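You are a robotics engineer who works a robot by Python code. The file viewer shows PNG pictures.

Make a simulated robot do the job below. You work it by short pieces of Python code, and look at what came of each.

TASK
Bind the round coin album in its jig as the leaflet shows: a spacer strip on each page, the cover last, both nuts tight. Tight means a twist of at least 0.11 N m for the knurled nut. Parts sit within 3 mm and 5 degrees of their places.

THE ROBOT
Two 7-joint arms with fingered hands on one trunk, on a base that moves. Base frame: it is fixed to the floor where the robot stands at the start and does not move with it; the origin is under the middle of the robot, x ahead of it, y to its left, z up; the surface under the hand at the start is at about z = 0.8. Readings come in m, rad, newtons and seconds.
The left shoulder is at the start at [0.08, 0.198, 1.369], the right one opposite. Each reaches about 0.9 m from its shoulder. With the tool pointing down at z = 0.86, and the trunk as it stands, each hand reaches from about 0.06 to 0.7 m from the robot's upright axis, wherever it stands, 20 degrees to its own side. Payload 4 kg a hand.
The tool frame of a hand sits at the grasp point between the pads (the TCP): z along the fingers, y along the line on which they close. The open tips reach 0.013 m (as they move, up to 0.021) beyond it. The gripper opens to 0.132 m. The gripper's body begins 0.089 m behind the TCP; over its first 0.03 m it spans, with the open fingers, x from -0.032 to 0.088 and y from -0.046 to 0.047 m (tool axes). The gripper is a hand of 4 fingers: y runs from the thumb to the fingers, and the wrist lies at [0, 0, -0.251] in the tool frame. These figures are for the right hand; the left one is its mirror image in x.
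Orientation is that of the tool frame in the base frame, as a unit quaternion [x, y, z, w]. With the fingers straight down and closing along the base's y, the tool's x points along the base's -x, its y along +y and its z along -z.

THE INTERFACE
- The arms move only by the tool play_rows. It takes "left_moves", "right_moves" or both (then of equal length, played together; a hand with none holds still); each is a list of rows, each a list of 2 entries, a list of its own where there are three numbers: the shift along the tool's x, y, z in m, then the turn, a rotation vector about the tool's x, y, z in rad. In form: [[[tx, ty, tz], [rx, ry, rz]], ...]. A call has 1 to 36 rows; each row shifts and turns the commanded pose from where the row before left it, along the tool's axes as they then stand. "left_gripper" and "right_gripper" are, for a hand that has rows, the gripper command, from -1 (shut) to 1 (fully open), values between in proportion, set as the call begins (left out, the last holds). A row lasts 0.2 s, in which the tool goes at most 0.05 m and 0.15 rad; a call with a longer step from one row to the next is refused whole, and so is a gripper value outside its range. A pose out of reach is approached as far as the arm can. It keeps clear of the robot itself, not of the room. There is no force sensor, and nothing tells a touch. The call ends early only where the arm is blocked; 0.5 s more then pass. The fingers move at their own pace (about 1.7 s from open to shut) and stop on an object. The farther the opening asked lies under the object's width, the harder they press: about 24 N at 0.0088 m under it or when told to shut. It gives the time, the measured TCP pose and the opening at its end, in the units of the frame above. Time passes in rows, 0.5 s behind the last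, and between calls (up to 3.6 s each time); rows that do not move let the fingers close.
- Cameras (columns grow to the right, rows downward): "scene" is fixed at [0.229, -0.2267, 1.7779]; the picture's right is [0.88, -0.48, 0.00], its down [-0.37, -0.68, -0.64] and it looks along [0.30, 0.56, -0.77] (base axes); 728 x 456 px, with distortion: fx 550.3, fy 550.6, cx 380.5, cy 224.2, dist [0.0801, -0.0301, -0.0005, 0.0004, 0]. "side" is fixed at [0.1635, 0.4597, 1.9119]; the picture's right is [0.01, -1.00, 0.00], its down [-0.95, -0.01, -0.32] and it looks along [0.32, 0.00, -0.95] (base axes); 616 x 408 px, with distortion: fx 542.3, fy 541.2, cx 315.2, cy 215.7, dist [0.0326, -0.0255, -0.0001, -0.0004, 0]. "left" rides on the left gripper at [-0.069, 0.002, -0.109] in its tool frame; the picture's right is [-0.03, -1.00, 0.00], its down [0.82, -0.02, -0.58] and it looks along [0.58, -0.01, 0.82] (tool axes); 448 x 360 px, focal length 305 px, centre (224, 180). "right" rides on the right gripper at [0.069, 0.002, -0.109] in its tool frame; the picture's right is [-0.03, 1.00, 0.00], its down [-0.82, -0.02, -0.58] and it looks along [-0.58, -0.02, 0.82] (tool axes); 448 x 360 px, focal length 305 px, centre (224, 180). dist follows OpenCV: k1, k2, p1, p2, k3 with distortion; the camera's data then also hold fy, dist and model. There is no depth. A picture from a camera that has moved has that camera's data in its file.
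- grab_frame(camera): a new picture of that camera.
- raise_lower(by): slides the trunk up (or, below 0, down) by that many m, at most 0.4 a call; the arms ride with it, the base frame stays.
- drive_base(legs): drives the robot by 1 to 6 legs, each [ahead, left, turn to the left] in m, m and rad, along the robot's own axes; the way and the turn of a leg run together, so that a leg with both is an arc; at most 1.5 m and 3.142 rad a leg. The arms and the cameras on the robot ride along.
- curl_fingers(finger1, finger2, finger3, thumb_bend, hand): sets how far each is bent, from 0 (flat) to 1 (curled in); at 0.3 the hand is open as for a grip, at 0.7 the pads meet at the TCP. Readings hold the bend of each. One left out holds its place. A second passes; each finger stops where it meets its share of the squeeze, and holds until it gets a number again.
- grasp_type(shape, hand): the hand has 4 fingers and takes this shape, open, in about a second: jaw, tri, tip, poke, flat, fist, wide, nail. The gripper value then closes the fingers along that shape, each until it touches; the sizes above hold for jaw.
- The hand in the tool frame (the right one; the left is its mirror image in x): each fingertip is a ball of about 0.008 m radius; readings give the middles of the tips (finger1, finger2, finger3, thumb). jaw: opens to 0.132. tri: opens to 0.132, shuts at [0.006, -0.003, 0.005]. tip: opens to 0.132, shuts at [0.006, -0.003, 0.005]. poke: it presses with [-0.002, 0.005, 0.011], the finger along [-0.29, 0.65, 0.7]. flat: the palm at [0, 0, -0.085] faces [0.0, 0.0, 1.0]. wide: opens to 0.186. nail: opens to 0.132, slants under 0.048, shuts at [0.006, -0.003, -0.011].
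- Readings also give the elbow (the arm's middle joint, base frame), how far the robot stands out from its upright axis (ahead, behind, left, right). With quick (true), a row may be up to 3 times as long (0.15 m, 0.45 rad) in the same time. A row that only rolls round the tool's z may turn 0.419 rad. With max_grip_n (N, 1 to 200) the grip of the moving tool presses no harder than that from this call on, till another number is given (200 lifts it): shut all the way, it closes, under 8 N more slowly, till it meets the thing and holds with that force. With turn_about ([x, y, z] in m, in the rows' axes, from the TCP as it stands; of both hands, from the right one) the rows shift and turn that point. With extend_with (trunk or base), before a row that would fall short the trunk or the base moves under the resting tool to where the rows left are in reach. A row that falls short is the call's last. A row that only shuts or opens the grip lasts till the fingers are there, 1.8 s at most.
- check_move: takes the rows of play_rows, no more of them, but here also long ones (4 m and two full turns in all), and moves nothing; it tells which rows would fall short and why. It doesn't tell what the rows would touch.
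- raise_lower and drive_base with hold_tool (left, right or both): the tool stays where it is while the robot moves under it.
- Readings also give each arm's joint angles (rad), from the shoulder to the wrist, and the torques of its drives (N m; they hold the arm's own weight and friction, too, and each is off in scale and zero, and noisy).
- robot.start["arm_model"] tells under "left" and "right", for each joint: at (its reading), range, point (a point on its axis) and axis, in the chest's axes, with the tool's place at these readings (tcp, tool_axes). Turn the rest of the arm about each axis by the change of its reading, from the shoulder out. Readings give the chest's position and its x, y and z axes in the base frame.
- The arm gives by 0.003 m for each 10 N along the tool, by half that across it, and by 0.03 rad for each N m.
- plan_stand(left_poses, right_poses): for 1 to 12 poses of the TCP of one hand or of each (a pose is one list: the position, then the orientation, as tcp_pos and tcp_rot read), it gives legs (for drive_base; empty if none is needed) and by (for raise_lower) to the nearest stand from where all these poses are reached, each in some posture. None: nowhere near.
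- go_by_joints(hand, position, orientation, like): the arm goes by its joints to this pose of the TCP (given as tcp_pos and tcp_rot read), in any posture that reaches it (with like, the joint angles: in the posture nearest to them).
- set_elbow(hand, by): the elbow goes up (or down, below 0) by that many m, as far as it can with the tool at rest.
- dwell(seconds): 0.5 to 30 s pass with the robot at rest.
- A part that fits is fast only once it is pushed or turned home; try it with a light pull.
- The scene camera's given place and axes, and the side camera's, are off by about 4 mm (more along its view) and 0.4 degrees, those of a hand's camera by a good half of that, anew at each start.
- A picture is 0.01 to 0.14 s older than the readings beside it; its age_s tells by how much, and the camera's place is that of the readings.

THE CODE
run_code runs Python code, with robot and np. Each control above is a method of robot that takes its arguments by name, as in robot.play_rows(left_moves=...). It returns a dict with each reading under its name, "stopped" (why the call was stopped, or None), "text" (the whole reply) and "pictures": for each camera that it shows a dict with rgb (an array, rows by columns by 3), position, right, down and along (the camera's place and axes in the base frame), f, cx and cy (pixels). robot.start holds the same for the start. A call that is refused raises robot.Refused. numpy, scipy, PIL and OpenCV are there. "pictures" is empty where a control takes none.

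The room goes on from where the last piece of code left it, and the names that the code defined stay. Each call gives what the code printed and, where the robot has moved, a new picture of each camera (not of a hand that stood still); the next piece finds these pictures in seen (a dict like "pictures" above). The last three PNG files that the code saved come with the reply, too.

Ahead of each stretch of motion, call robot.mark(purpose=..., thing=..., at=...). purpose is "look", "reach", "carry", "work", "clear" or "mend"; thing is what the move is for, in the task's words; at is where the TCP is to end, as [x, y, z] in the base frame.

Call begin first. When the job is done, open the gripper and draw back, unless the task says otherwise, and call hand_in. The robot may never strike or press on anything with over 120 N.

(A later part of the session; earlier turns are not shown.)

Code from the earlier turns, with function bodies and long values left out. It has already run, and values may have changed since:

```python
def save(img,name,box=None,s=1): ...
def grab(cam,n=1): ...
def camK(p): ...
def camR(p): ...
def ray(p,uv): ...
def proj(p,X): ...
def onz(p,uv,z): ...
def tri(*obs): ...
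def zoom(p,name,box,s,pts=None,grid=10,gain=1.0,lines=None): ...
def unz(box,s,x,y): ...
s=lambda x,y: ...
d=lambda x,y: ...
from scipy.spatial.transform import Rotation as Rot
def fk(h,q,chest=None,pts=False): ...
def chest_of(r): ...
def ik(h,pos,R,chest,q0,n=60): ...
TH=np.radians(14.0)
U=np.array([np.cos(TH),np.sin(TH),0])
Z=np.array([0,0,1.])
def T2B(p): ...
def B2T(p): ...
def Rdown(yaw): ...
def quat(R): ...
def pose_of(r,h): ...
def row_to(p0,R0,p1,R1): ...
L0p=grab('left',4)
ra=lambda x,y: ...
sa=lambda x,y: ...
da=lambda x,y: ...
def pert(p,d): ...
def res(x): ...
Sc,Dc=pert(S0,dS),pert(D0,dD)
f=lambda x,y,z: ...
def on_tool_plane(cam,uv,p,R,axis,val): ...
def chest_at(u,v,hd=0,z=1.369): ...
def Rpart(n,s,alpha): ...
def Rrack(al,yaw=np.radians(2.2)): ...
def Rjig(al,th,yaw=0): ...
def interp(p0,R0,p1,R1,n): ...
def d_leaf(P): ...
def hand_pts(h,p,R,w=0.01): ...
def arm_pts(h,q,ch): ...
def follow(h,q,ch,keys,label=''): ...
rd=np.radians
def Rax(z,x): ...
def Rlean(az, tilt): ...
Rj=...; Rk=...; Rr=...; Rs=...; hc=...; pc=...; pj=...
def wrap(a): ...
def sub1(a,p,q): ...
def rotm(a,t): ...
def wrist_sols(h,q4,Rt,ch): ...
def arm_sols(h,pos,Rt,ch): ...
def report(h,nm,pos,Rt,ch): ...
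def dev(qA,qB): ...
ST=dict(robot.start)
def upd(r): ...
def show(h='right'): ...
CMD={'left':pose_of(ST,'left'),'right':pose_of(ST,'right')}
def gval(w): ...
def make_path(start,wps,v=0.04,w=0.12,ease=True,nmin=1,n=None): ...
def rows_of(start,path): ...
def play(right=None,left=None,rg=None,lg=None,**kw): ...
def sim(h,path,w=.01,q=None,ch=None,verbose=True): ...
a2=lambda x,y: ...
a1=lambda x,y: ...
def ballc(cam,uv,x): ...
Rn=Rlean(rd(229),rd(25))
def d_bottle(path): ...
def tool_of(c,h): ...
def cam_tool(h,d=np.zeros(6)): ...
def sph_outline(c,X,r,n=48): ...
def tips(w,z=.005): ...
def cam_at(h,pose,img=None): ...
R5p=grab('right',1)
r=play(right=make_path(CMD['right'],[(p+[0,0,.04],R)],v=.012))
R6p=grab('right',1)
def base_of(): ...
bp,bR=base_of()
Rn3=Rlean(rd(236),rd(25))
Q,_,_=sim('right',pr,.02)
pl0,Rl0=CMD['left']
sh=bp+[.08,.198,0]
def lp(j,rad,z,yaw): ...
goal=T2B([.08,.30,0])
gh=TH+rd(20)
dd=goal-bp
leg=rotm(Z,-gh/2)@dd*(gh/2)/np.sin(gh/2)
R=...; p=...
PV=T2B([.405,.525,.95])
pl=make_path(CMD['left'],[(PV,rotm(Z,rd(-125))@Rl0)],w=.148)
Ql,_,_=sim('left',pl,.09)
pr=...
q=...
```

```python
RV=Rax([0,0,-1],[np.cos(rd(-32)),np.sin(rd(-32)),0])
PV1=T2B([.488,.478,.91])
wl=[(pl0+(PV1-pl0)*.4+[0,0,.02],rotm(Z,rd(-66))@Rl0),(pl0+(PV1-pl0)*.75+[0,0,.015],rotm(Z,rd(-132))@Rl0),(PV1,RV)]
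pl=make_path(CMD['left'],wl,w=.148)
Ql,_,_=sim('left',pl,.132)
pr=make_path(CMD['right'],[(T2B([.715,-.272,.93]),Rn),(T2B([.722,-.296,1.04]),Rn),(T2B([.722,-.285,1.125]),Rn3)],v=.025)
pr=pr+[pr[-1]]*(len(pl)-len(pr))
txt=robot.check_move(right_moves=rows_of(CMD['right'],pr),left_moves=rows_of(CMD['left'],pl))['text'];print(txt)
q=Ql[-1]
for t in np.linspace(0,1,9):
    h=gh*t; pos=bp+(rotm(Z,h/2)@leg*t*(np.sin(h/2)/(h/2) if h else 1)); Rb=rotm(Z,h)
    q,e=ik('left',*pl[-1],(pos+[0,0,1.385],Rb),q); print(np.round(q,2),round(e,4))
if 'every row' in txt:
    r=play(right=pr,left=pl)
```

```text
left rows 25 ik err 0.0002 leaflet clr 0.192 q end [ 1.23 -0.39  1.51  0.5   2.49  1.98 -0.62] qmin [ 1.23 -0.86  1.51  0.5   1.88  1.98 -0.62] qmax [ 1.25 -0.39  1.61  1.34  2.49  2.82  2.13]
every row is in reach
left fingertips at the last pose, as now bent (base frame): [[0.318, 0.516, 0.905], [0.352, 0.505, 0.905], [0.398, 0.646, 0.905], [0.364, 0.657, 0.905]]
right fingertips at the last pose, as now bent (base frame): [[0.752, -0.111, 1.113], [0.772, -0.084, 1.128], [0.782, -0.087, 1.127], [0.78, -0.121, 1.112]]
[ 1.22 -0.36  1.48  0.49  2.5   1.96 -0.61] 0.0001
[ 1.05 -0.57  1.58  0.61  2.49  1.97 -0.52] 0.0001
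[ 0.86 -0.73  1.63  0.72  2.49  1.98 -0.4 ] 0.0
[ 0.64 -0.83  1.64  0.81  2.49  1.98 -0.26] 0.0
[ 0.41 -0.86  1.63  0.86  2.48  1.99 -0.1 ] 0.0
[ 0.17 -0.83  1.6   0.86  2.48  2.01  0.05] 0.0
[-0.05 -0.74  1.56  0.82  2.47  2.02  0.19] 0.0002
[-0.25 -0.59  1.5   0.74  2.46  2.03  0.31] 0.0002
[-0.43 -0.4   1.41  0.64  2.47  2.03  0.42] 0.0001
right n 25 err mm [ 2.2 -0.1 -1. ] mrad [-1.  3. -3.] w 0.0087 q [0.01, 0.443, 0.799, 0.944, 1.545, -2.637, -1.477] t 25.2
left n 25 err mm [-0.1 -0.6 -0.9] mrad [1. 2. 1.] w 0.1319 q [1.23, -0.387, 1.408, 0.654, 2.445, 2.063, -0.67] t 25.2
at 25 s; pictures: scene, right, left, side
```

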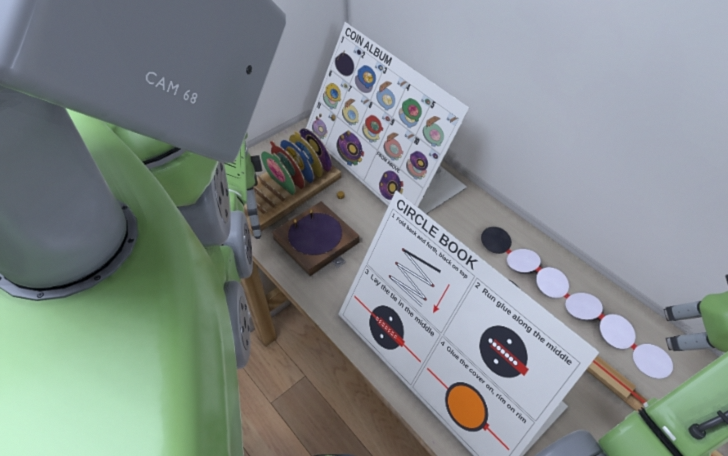

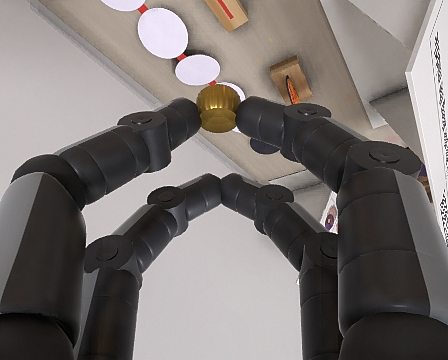

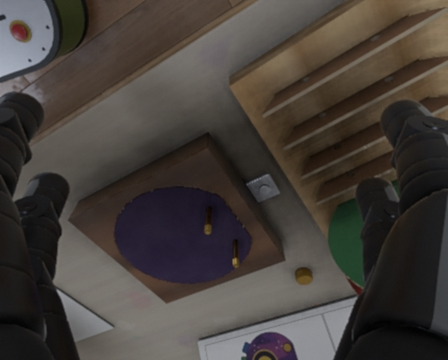

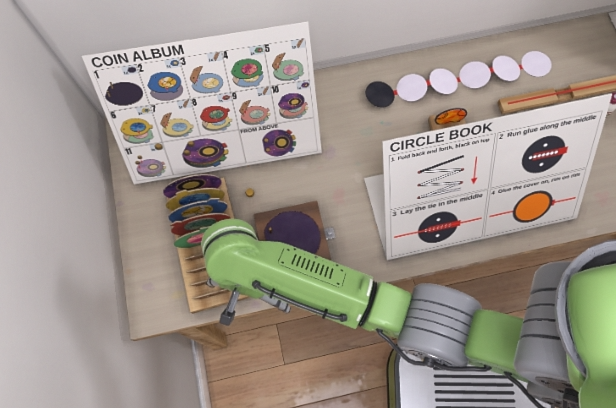

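```python
L1p=grab('left',10); L1pose=CMD['left']
zoom(L1p,'a.png',(170,180,290,290),9,gain=1.8)
zoom(L1p,'b.png',(220,0,448,220),5,gain=1.6)
zoom(L1p,'c.png',(50,110,330,330),4,gain=1.6)
```

```text
at 25 s; pictures: a.png, b.png, c.png
```

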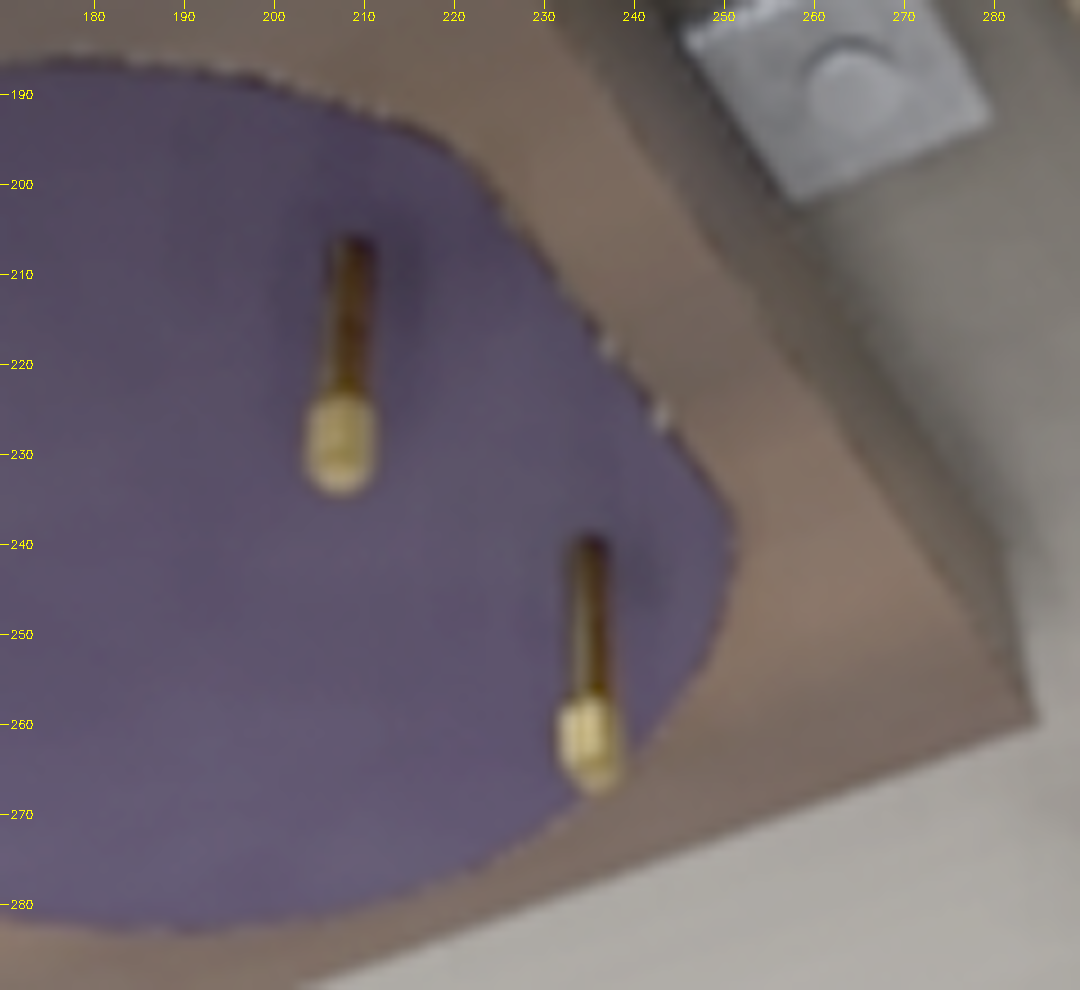

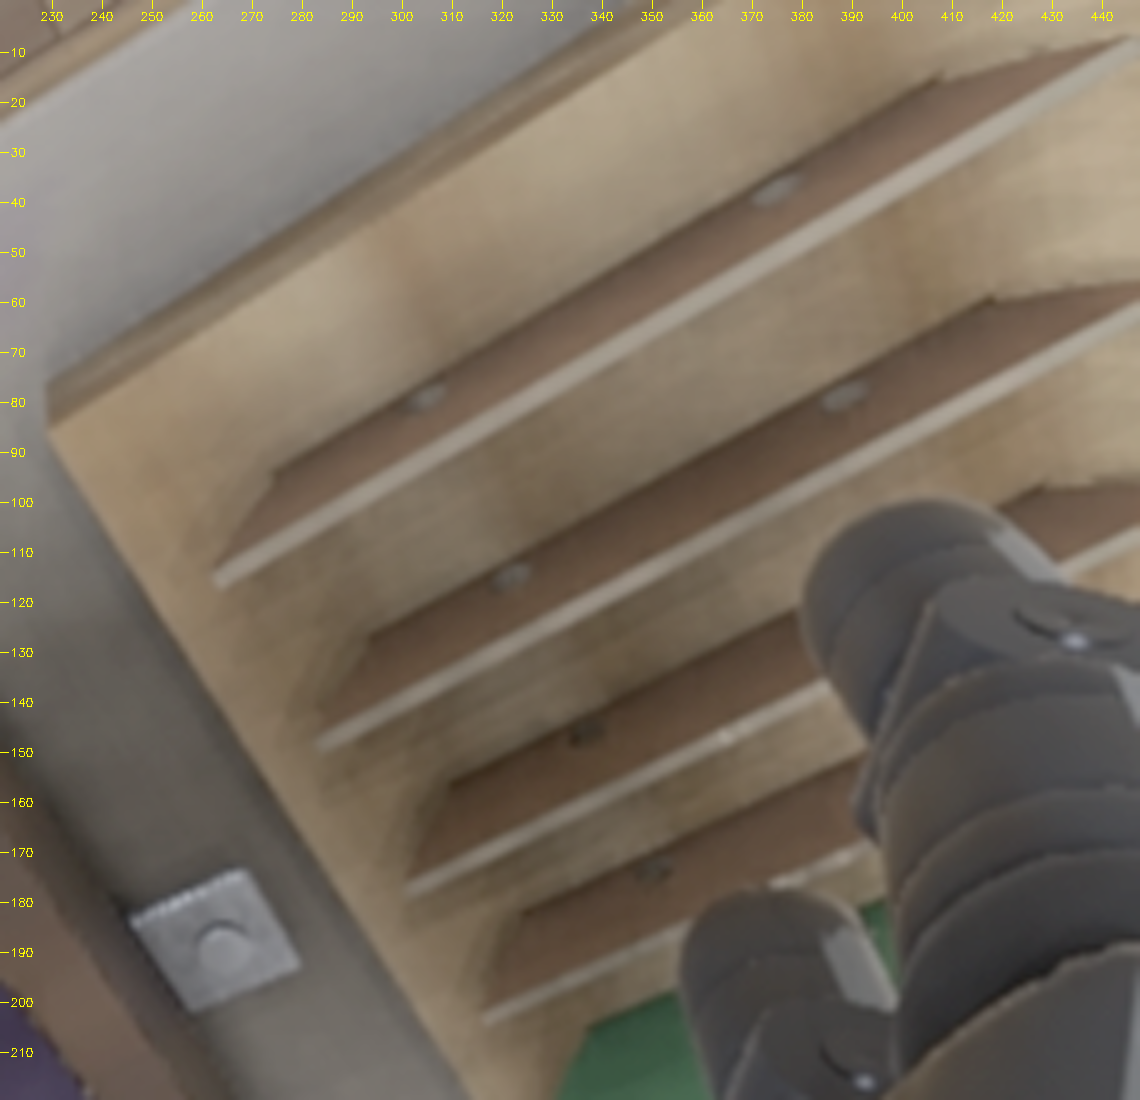

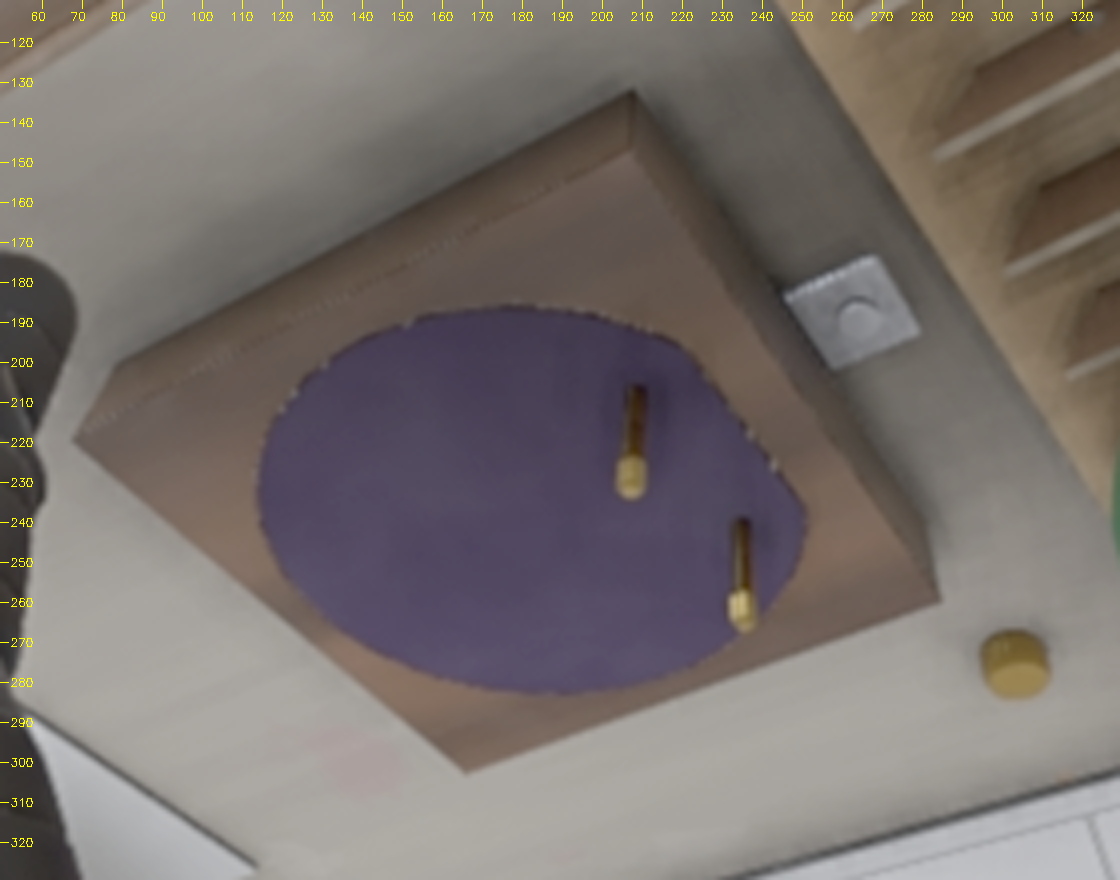

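```python
robot.mark(purpose='carry',thing='far knurled nut',at=T2B([.70,.385,.822]).tolist())
b0=base_of(); pR0=CMD['right']
r=upd(robot.drive_base(legs=[[float(leg[0]),float(leg[1]),float(gh)]],hold_tool='left')); print(r['text'])
show('right'); show('left'); print(B2T(base_of()[0]))
```

```text
time: 27.9
left_tcp_pos: [0.3566, 0.5795, 0.9105]
left_tcp_rot: [0.988, -0.156, -0.002, -0.002]
left_grip_width: 0.1319
left_shape: jaw
left_bend: [0.3, 0.3, 0.3, 0.3]
left_fingertips: [[-0.0185, 0.0743, 0.0058], [0.0183, 0.0739, 0.0044], [0.0181, -0.0744, 0.0056], [-0.0184, -0.0735, 0.0052]]
left_joint angles: [0.901, -0.714, 1.529, 0.869, 2.438, 2.072, -0.476]
left_joint torques: [-0.26, 6.94, 11.8, 6.23, -0.06, -0.03, -0.03]
left_elbow: [0.1994, 0.3155, 1.1634]
right_tcp_pos: [0.7659, 0.0593, 1.1244]
right_tcp_rot: [-0.61, 0.762, 0.135, 0.169]
right_grip_width: 0.0087
right_shape: tip
right_bend: [0.66, 0.71, 0.71, 0.66]
right_fingertips: [[0.0181, 0.0149, 0.0046], [-0.0174, 0.006, 0.0035], [-0.0181, -0.0048, 0.0054], [0.0181, -0.0128, 0.0043]]
right_joint angles: [0.01, 0.452, 0.764, 0.977, 1.56, -2.653, -1.459]
right_joint torques: [0.3, 21.61, 14.2, 9.0, 0.22, 0.24, 0.06]
right_elbow: [0.4724, -0.0774, 1.2053]
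trunk travel left (down, up): [-0.789, 0.051]
robot x, y, heading: [0.1266, 0.0764, 0.136]
stands out: [0.681, 0.275, 0.555, 0.275]
chest position: [0.1291, 0.0777, 1.3793]
chest axes: [[0.991, 0.1335, -0.002], [-0.1335, 0.991, -0.0007], [0.0019, 0.0009, 1.0]]
cut short: leg 1
right t 27.9 tcp [ 0.7575 -0.1277  1.1244] z [ 0.19   0.377 -0.906] x [-0.406 -0.81  -0.422] w 0.0087 q [0.01, 0.452, 0.764, 0.977, 1.56, -2.653, -1.459]
left t 27.9 tcp [0.4862 0.476  0.9105] z [-0.002  0.005 -1.   ] x [ 0.849 -0.529 -0.005] w 0.1319 q [0.901, -0.714, 1.529, 0.869, 2.438, 2.072, -0.476]
[0.1413 0.0435 0.    ]
at 28 s; pictures: scene, right, side
```

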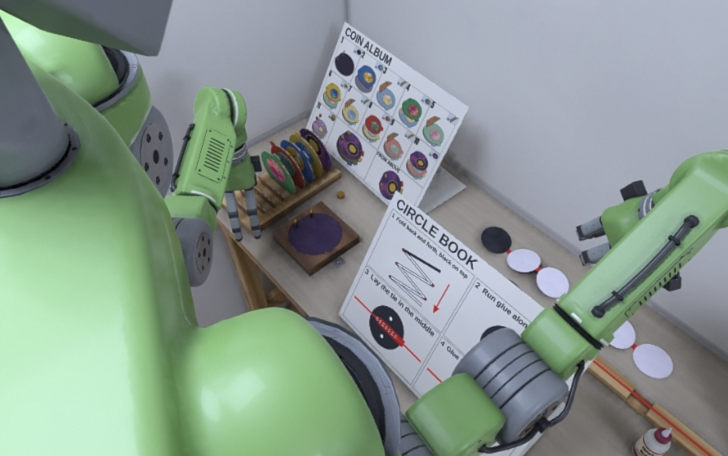

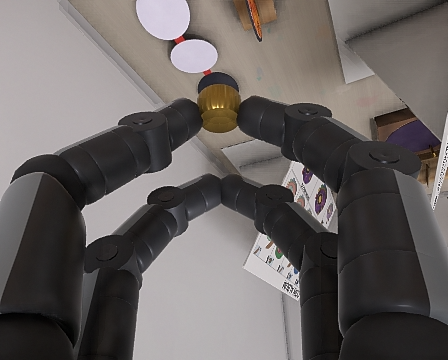

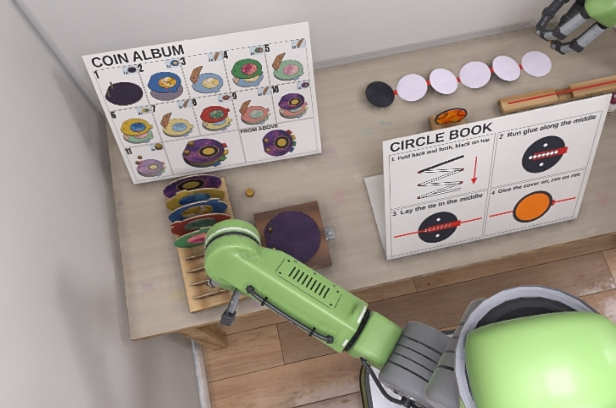

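```python
def legs_to(bp,h0,goals):
    legs=[];poses=[]
    for (u,v,hd) in goals:
        g=T2B([u,v,0]);h1=TH+hd;dh=h1-h0;k=(dh/2)/np.sin(dh/2) if abs(dh)>1e-6 else 1
        l=rotm(Z,-(h0+dh/2))@(g-bp)*k; legs.append([float(l[0]),float(l[1]),float(dh)])
        for t in np.linspace(0,1,9)[1:]:
            h=dh*t; poses.append((bp+rotm(Z,h0+h/2)@l*t*(np.sin(h/2)/(h/2) if abs(h)>1e-9 else 1),h0+h))
        bp,h0=g,h1
    return legs,poses
bp,bR=base_of(); h0=ST['robot x, y, heading'][2]
pl_,Rl_=pose_of(ST,'left'); pr_,Rr_=pose_of(ST,'right')
for goals in ([(.08,.30,rd(20))],[(.06,.12,rd(12)),(.08,.30,rd(20))]):
    legs,poses=legs_to(bp,h0,goals)
    rel=[(bp+bR@rotm(Z,-h)@(pl_-p),bR@rotm(Z,-h)@Rl_) for p,h in poses]
    print(legs); print(robot.check_move(left_moves=rows_of((pl_,Rl_),rel))['text'].split('\n')[0])
    cl=[]
    for p,h in poses:
        Rb=rotm(Z,h)@bR.T; b,rb=hand_pts('right',p+Rb@(pr_-bp),Rb@Rr_,.02); a,ra_=arm_pts('right',ST['right_joint angles'],(p+[0,0,1.379],rotm(Z,h)))
        cl.append(min((d_leaf(a)-ra_).min(),(d_leaf(b)-rb).min()))
    print(np.round(cl,3))
```

```text
[[-0.030345054438745, 0.264302122101491, 0.457411945678072]]
every row is in reach
[0.094 0.097 0.097 0.093 0.087 0.104 0.133 0.147]
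[[-0.07767984546585906, 0.0808476018229189, 0.3177856055185257], [0.06889590938012982, 0.16765050967751116, 0.13962634015954628]]
every row is in reach
[0.086 0.083 0.079 0.074 0.069 0.063 0.055 0.048 0.05  0.052 0.066 0.087 0.113 0.128 0.141 0.147]
at 28 s; pictures: scene, side
```

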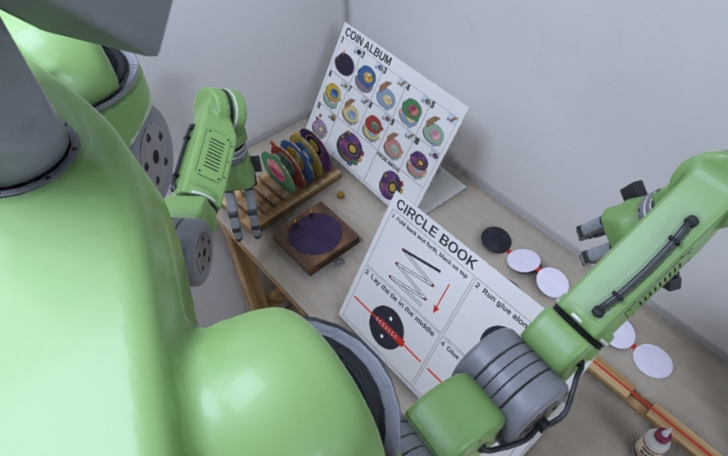

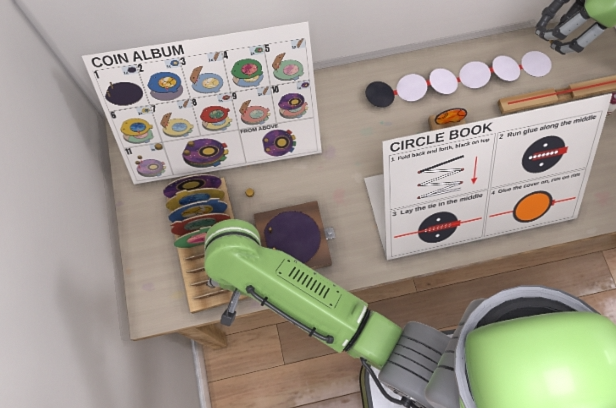

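```python
legs,poses=legs_to(bp,h0,[(.085,.14,rd(9)),(.08,.30,rd(20))])
r=upd(robot.drive_base(legs=legs,hold_tool='left')); print(r['text'].split('\n')[-1])
show('right'); show('left'); print(B2T(base_of()[0]),np.degrees(ST['robot x, y, heading'][2]-TH))
```

```text
cut short: leg 1
right t 29.4 tcp [ 0.7573 -0.1053  1.1245] z [ 0.182  0.38  -0.907] x [-0.386 -0.821 -0.422] w 0.0087 q [0.01, 0.452, 0.766, 0.977, 1.562, -2.655, -1.459]
left t 29.4 tcp [0.4858 0.4762 0.9103] z [-0.003  0.003 -1.   ] x [ 0.849 -0.529 -0.004] w 0.1319 q [0.84, -0.719, 1.525, 0.881, 2.433, 2.079, -0.445]
[0.1361 0.0519 0.    ] -5.11915417547224
at 29 s; pictures: scene, right, side
```

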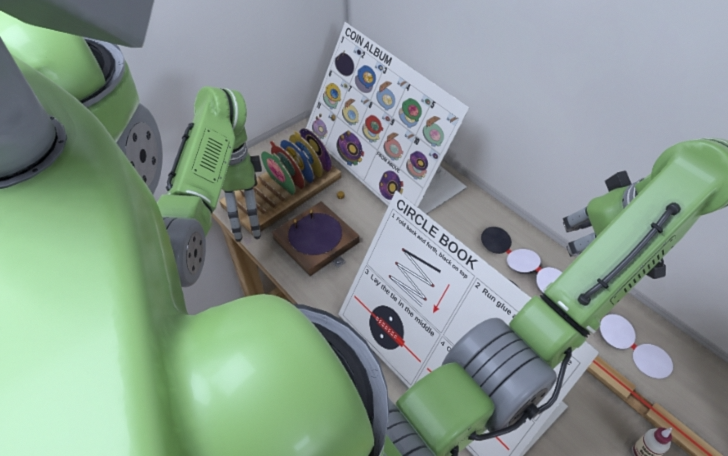

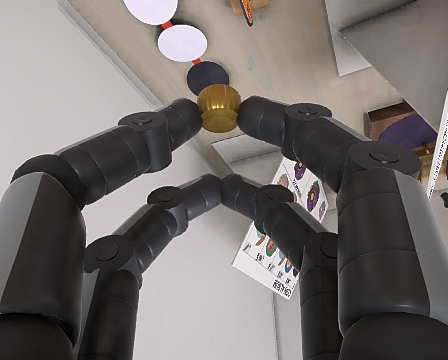

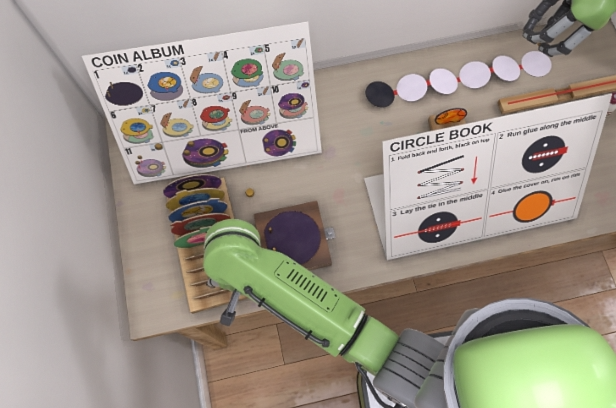

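```python
bp,bR=base_of(); h0=ST['robot x, y, heading'][2]
CMD['left']=pose_of(ST,'left'); CMD['right']=pose_of(ST,'right')
def as_now(stand,pose):
    g=T2B([stand[0],stand[1],0]);Rg=rotm(Z,TH+stand[2]); return bp+bR@Rg.T@(pose[0]-g),bR@Rg.T@pose[1]
def then(stand,pose):
    g=T2B([stand[0],stand[1],0]);Rg=rotm(Z,TH+stand[2]); return g+Rg@bR.T@(pose[0]-bp),Rg@bR.T@pose[1]
Rsd=Rlean(rd(262),rd(25))
keys=[(T2B([.70,.385,.822]),Rsd),(pc+[0,0,.05],Rr),(pc,Rr),(pc+.056*U,Rr),(pc+[0,0,.12],Rr),(pj,Rj),(T2B([.507,.55,.845]),Rk),(hc-.017*Rs[:,2],Rs),(T2B([.606,.419,.86]),Rdown(rd(90)))]
for stand in[(.08,.26,rd(20)),(.07,.28,rd(20))]:
    print(stand,robot.check_move(right_moves=rows_of(CMD['right'],[as_now(stand,k) for k in keys]))['text'].split('\n')[0])
stand=(.08,.27,rd(20))
follow('right',ST['right_joint angles'],chest_at(*stand,1.379),[(str(i),*k) for i,k in enumerate(keys)])
pL=bp+bR@[.395,.255,.94]; RL=as_now(stand,(PV,RV))[1]
pl=make_path(CMD['left'],[(pL,RL)],v=.035); sim('left',pl,.132)
print(robot.check_move(left_moves=rows_of(CMD['left'],pl))['text'].split('\n')[0])
legs,poses=legs_to(bp,h0,[stand])
for p,h in poses:
    Rb=rotm(Z,h)@bR.T; b,rb=hand_pts('left',p+Rb@(pL-bp),Rb@RL,.132); b2,rb2=hand_pts('right',p+Rb@(CMD['right'][0]-bp),Rb@CMD['right'][1],.02)
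    print(np.round(B2T(p+Rb@(pL-bp)),3),'%.3f %.3f %.3f'%((d_leaf(b)-rb).min(),(B2T(b)[:,1]+rb).max(),(d_leaf(b2)-rb2).min()))
```

```text
(0.08, 0.26, np.float64(0.3490658503988659)) every row is in reach
(0.07, 0.28, np.float64(0.3490658503988659)) every row is in reach
 0 q [-0.    0.47  0.06  0.98  0.86 -1.57 -2.25] err 0.000 clr 0.017 elbow [0.4  0.18 1.1 ] wrist [0.69 0.28 1.05]
 1 q [-0.16  0.49  0.21  1.11  1.16 -1.77 -2.08] err 0.000 clr 0.024 elbow [0.41 0.21 1.13] wrist [0.68 0.36 1.16]
 2 q [-0.16  0.52  0.12  1.02  1.11 -1.61 -2.23] err 0.000 clr 0.092 elbow [0.41 0.21 1.12] wrist [0.68 0.36 1.11]
 3 q [-0.11  0.82 -0.03  0.69  1.09 -1.47 -2.44] err 0.000 clr 0.082 elbow [0.46 0.23 1.17] wrist [0.73 0.36 1.11]
 4 q [-0.16  0.48  0.34  1.16  1.26 -1.97 -1.88] err 0.000 clr 0.084 elbow [0.42 0.22 1.14] wrist [0.68 0.36 1.23]
 5 q [ 0.04 -0.46  0.09  1.64  1.75 -0.61 -1.8 ] err 0.000 clr 0.026 elbow [0.12 0.08 1.06] wrist [0.39 0.16 0.94]
 6 q [-0.61  0.39  0.24  0.99  0.67 -1.86 -1.63] err 0.000 clr 0.050 elbow [0.33 0.27 1.11] wrist [0.51 0.52 1.09]
 7 q [-0.   -0.17  0.39  1.41  1.14 -1.49 -0.83] err 0.000 clr 0.026 elbow [0.26 0.13 1.06] wrist [0.55 0.23 1.04]
 8 q [-0.33  0.35  0.28  1.07  0.72 -2.1  -1.75] err 0.000 clr 0.023 elbow [0.37 0.23 1.11] wrist [0.61 0.42 1.11]
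left rows 8 ik err 0.0000 leaflet clr 0.056 q end [ 0.18 -0.87  1.61  1.01  2.38  2.18 -0.28] qmin [ 0.18 -0.9   1.54  0.9   2.38  2.09 -0.43] qmax [ 0.79 -0.75  1.61  1.03  2.43  2.18 -0.28]
every row is in reach
[0.538 0.321 0.94 ] 0.090 0.403 0.092
[0.521 0.371 0.94 ] 0.134 0.450 0.095
[0.501 0.42  0.94 ] 0.180 0.496 0.094
[0.479 0.468 0.94 ] 0.228 0.541 0.091
[0.454 0.515 0.94 ] 0.276 0.590 0.085
[0.426 0.56  0.94 ] 0.324 0.637 0.094
[0.396 0.603 0.94 ] 0.371 0.682 0.130
[0.364 0.645 0.94 ] 0.418 0.725 0.145
at 29 s; pictures: scene, side
```

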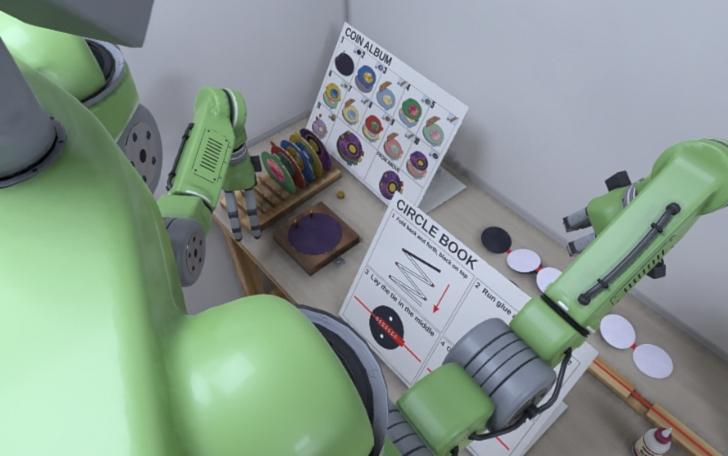

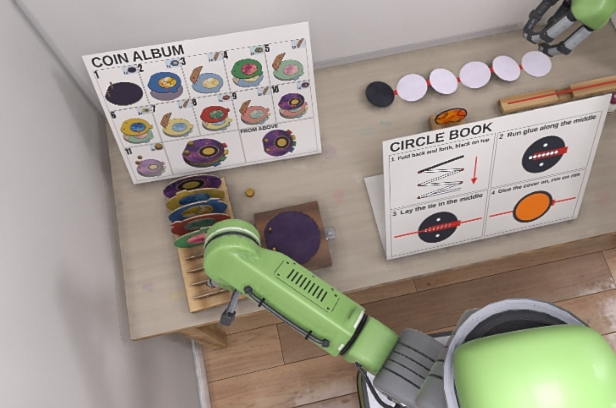

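```python
pL=bp+bR@[.395,.235,.94]
pl=make_path(CMD['left'],[(pL,RL)],v=.035); _,cl,_=sim('left',pl,.132)
txt=robot.check_move(left_moves=rows_of(CMD['left'],pl))['text'].split('\n')[0]; print(txt)
if cl>.035 and 'every' in txt:
    r=play(left=pl); L2p=grab('left',6); L2pose=CMD['left']
    r=upd(robot.drive_base(legs=legs)); print(r['text'].split('\n')[-1])
    show('right'); show('left'); print(B2T(base_of()[0]),np.degrees(ST['robot x, y, heading'][2]-TH))
    zoom(L2p,'a.png',(0,0,448,360),2.5,gain=1.5,grid=20)
```

```text
left rows 8 ik err 0.0000 leaflet clr 0.051 q end [ 0.11 -0.88  1.61  1.03  2.37  2.19 -0.22] qmin [ 0.11 -0.92  1.54  0.91  2.37  2.09 -0.43] qmax [ 0.79 -0.76  1.61  1.05  2.43  2.19 -0.22]
every row is in reach
STOPPED stopped in row 2 (left hand): the arm was blocked (arm near the robot's body); the commanded pose is now the measured one
left n 8 err mm [-62.2 224.9 -29.3] mrad [  4.  -1. 435.] w 0.1319 q [0.834, -0.681, 1.443, 1.03, 2.335, 2.241, -0.541] t 30.6
STOPPED stopped in leg 1: the robot was blocked (the scanner: something stands in an arm's way); the commanded pose is now the measured one
stopped in leg 1: the robot was blocked (the scanner: something stands in an arm's way); the commanded pose is now the measured one
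right t 37.3 tcp [0.7552 0.1882 1.1244] z [ 0.076  0.416 -0.906] x [-0.163 -0.892 -0.423] w 0.0086 q [0.01, 0.45, 0.876, 0.876, 1.583, -2.677, -1.435]
left t 37.3 tcp [0.3456 0.6806 0.9108] z [-0.003  0.003 -1.   ] x [ 0.954 -0.3   -0.004] w 0.1311 q [0.834, -0.682, 1.443, 1.03, 2.335, 2.243, -0.541]
[0.117  0.1829 0.    ] 10.064227395494575
at 37 s; pictures: scene, right, left, side, a.png
```

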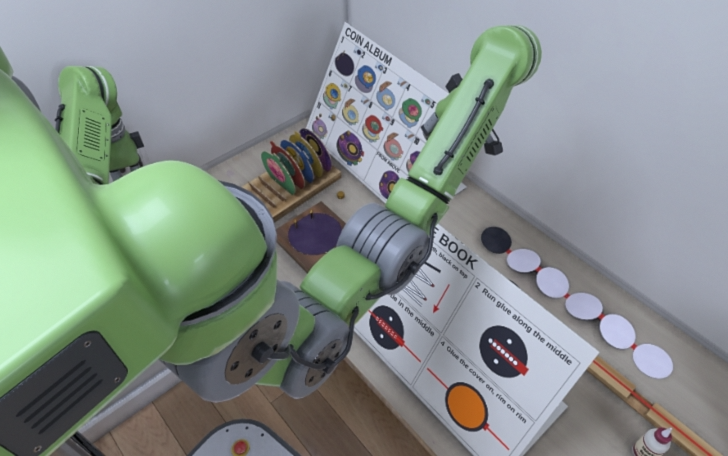

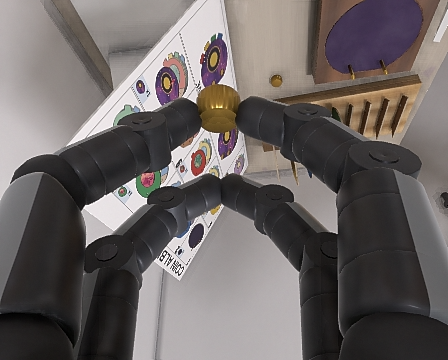

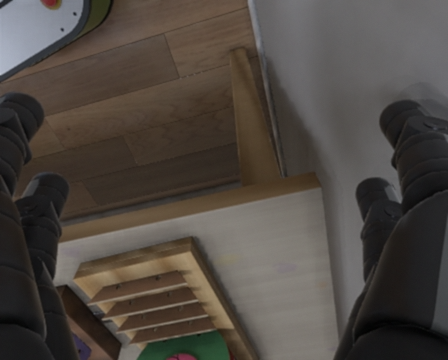

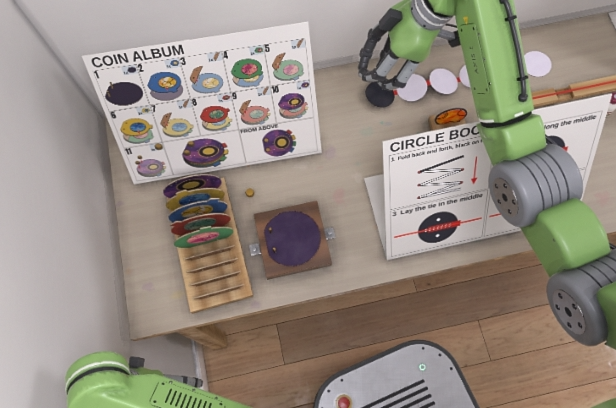

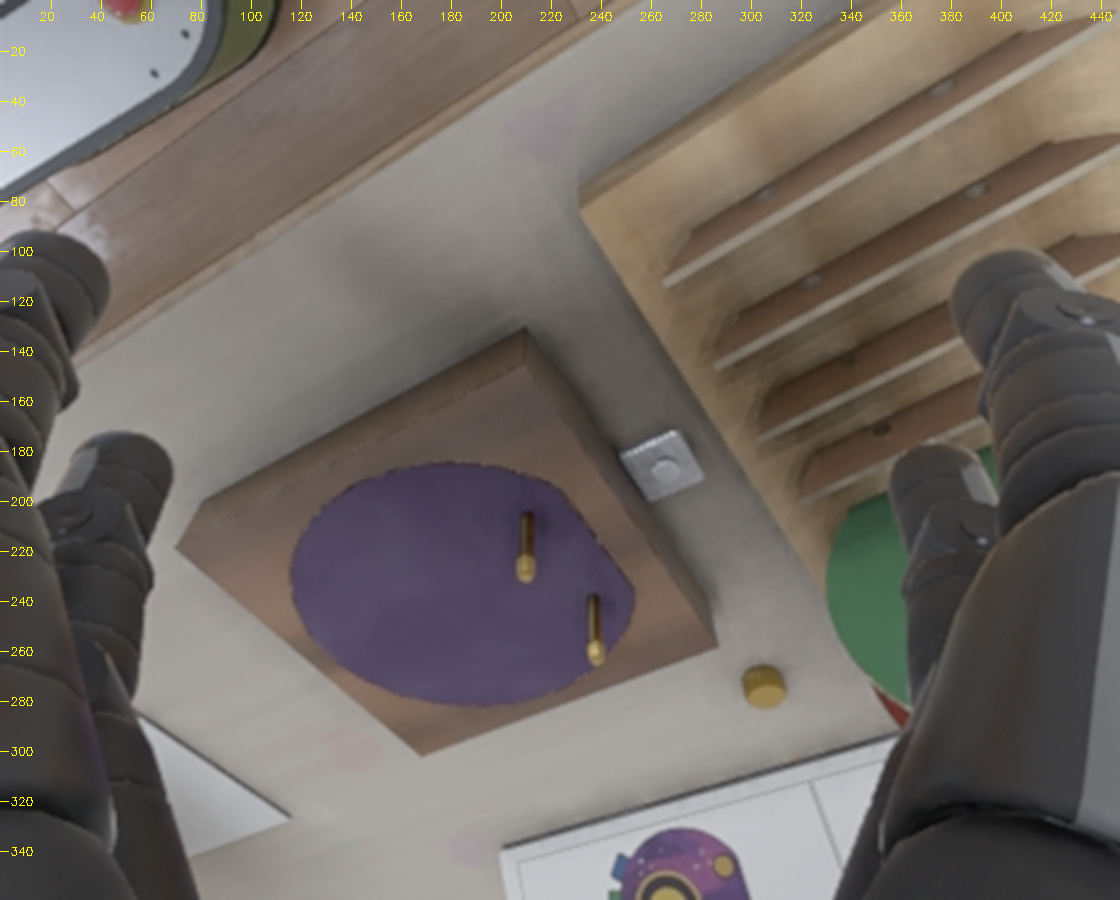

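```python
print(ST['left_fingertips'],ST['left_bend'],ST['left_joint torques'])
class Halt(Exception): pass
_play=play
def play(*a,**k):
    r=_play(*a,**k)
    if r['stopped']: raise Halt(r['stopped'])
    return r
L3p=grab('left',6); L3pose=pose_of(ST,'left'); R7p=grab('right',4)
bp,bR=base_of(); h0=ST['robot x, y, heading'][2]
CMD['left']=pose_of(ST,'left'); CMD['right']=pose_of(ST,'right')
pL,RL=as_now(stand,(PV,RV)); print(B2T(pL))
Rl=CMD['left'][1]; mid=lambda t:Rl@Rot.from_rotvec(t*Rot.from_matrix(Rl.T@RL).as_rotvec()).as_matrix()
pl=make_path(CMD['left'],[(T2B([.45,.635,.92]),mid(.3)),(T2B([.50,.52,.935]),mid(.65)),(pL,RL)],v=.035); Q,cl,_=sim('left',pl,.132); print(np.round(Q[:,:3],2).T)
txt=robot.check_move(left_moves=rows_of(CMD['left'],pl))['text'].split('\n')[0]; print(txt)
robot.mark(purpose='mend',thing='left hand away from the wall, to its watching place by the jig',at=pL.tolist())
if 'every' in txt:
    r=play(left=pl); L4p=grab('left',6); L4pose=CMD['left']
```

```text
[[-0.0185, 0.0743, 0.0058], [0.0183, 0.0739, 0.0044], [0.0181, -0.0744, 0.0056], [-0.0184, -0.0735, 0.0052]] [0.3, 0.3, 0.3, 0.31] [0.01, 7.4, 12.42, 6.94, -0.15, -0.25, -0.08]
[0.4812 0.378  0.95  ]
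left rows 12 ik err 0.0000 leaflet clr 0.154 q end [-0.21 -0.78  1.5   1.18  2.2   2.44 -0.06] qmin [-0.21 -0.78  1.39  0.91  2.2   2.25 -0.51] qmax [ 0.78 -0.48  1.5   1.18  2.33  2.44 -0.06]
[[ 0.78  0.68  0.59  0.51  0.42  0.32  0.23  0.14  0.05 -0.04 -0.15 -0.21]
 [-0.64 -0.58 -0.53 -0.49 -0.48 -0.51 -0.55 -0.61 -0.67 -0.72 -0.76 -0.78]
 [ 1.43  1.41  1.4   1.39  1.39  1.41  1.43  1.46  1.48  1.49  1.5   1.5 ]]
every row is in reach
left n 12 err mm [-1.5  1.6 -2.1] mrad [ 4. -2.  5.] w 0.1321 q [-0.211, -0.782, 1.466, 1.204, 2.22, 2.41, -0.035] t 40.9
at 41 s; pictures: scene, left, side
```

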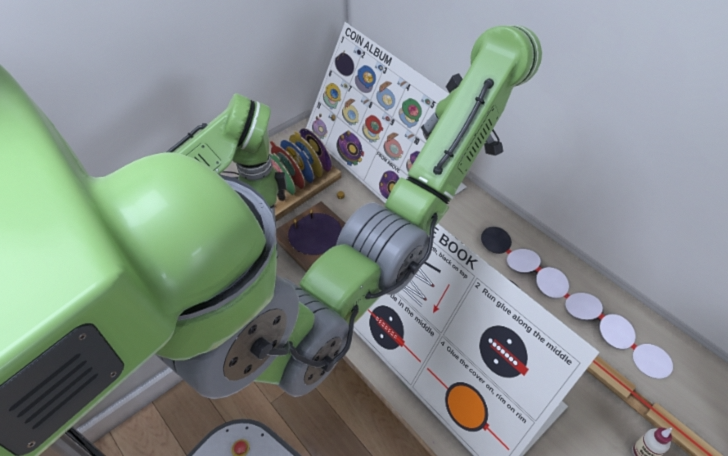

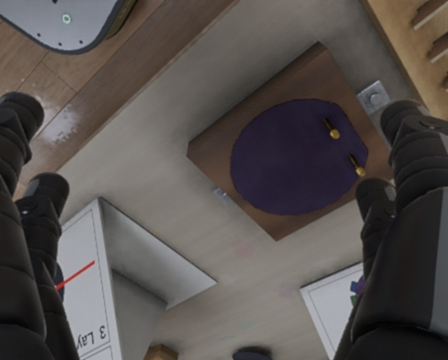

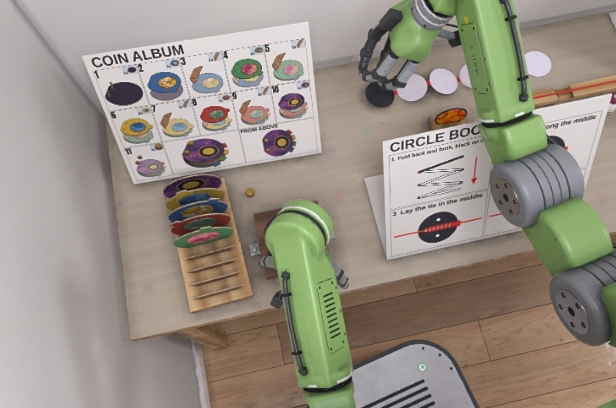

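```python
robot.mark(purpose='carry',thing='far knurled nut',at=T2B([.70,.385,.822]).tolist())
legs,poses=legs_to(bp,h0,[stand]); print(legs)
r=upd(robot.drive_base(legs=legs)); print(r['text'].split('\n')[-1])
show('right'); show('left'); print(B2T(base_of()[0]),np.degrees(ST['robot x, y, heading'][2]-TH))
L5p=grab('left',10); R8p=grab('right',4)
CMD['left']=pose_of(ST,'left'); CMD['right']=pose_of(ST,'right')
print(B2T(tool_of(L5p,'left')[0]),B2T(tool_of(R8p,'right')[0]))
zoom(L5p,'a.png',(100,130,448,360),4,gain=1.6)
zoom(L3p,'b.png',(50,200,290,360),5,gain=1.6)
zoom(L4p,'c.png',(170,20,448,260),4,gain=1.6)
```

```text
[[-0.013193765507549544, 0.0938199319022579, 0.173411945678072]]
chest axes: [[0.8323, 0.5543, -0.0015], [-0.5543, 0.8323, -0.0026], [-0.0002, 0.003, 1.0]]
right t 42.7 tcp [0.7073 0.3885 1.1248] z [ 0.005  0.419 -0.908] x [-0.008 -0.908 -0.419] w 0.0086 q [0.01, 0.443, 0.853, 0.901, 1.564, -2.658, -1.456]
left t 42.7 tcp [0.4034 0.5288 0.9491] z [ 0.005  0.002 -1.   ] x [ 0.851 -0.526  0.003] w 0.1321 q [-0.211, -0.78, 1.468, 1.201, 2.218, 2.412, -0.037]
[0.0765 0.269  0.    ] 19.80450991271857
[0.403  0.5273 0.9488] [0.7067 0.3883 1.1266]
at 43 s; pictures: scene, right, left, side, a.png, b.png, c.png
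```

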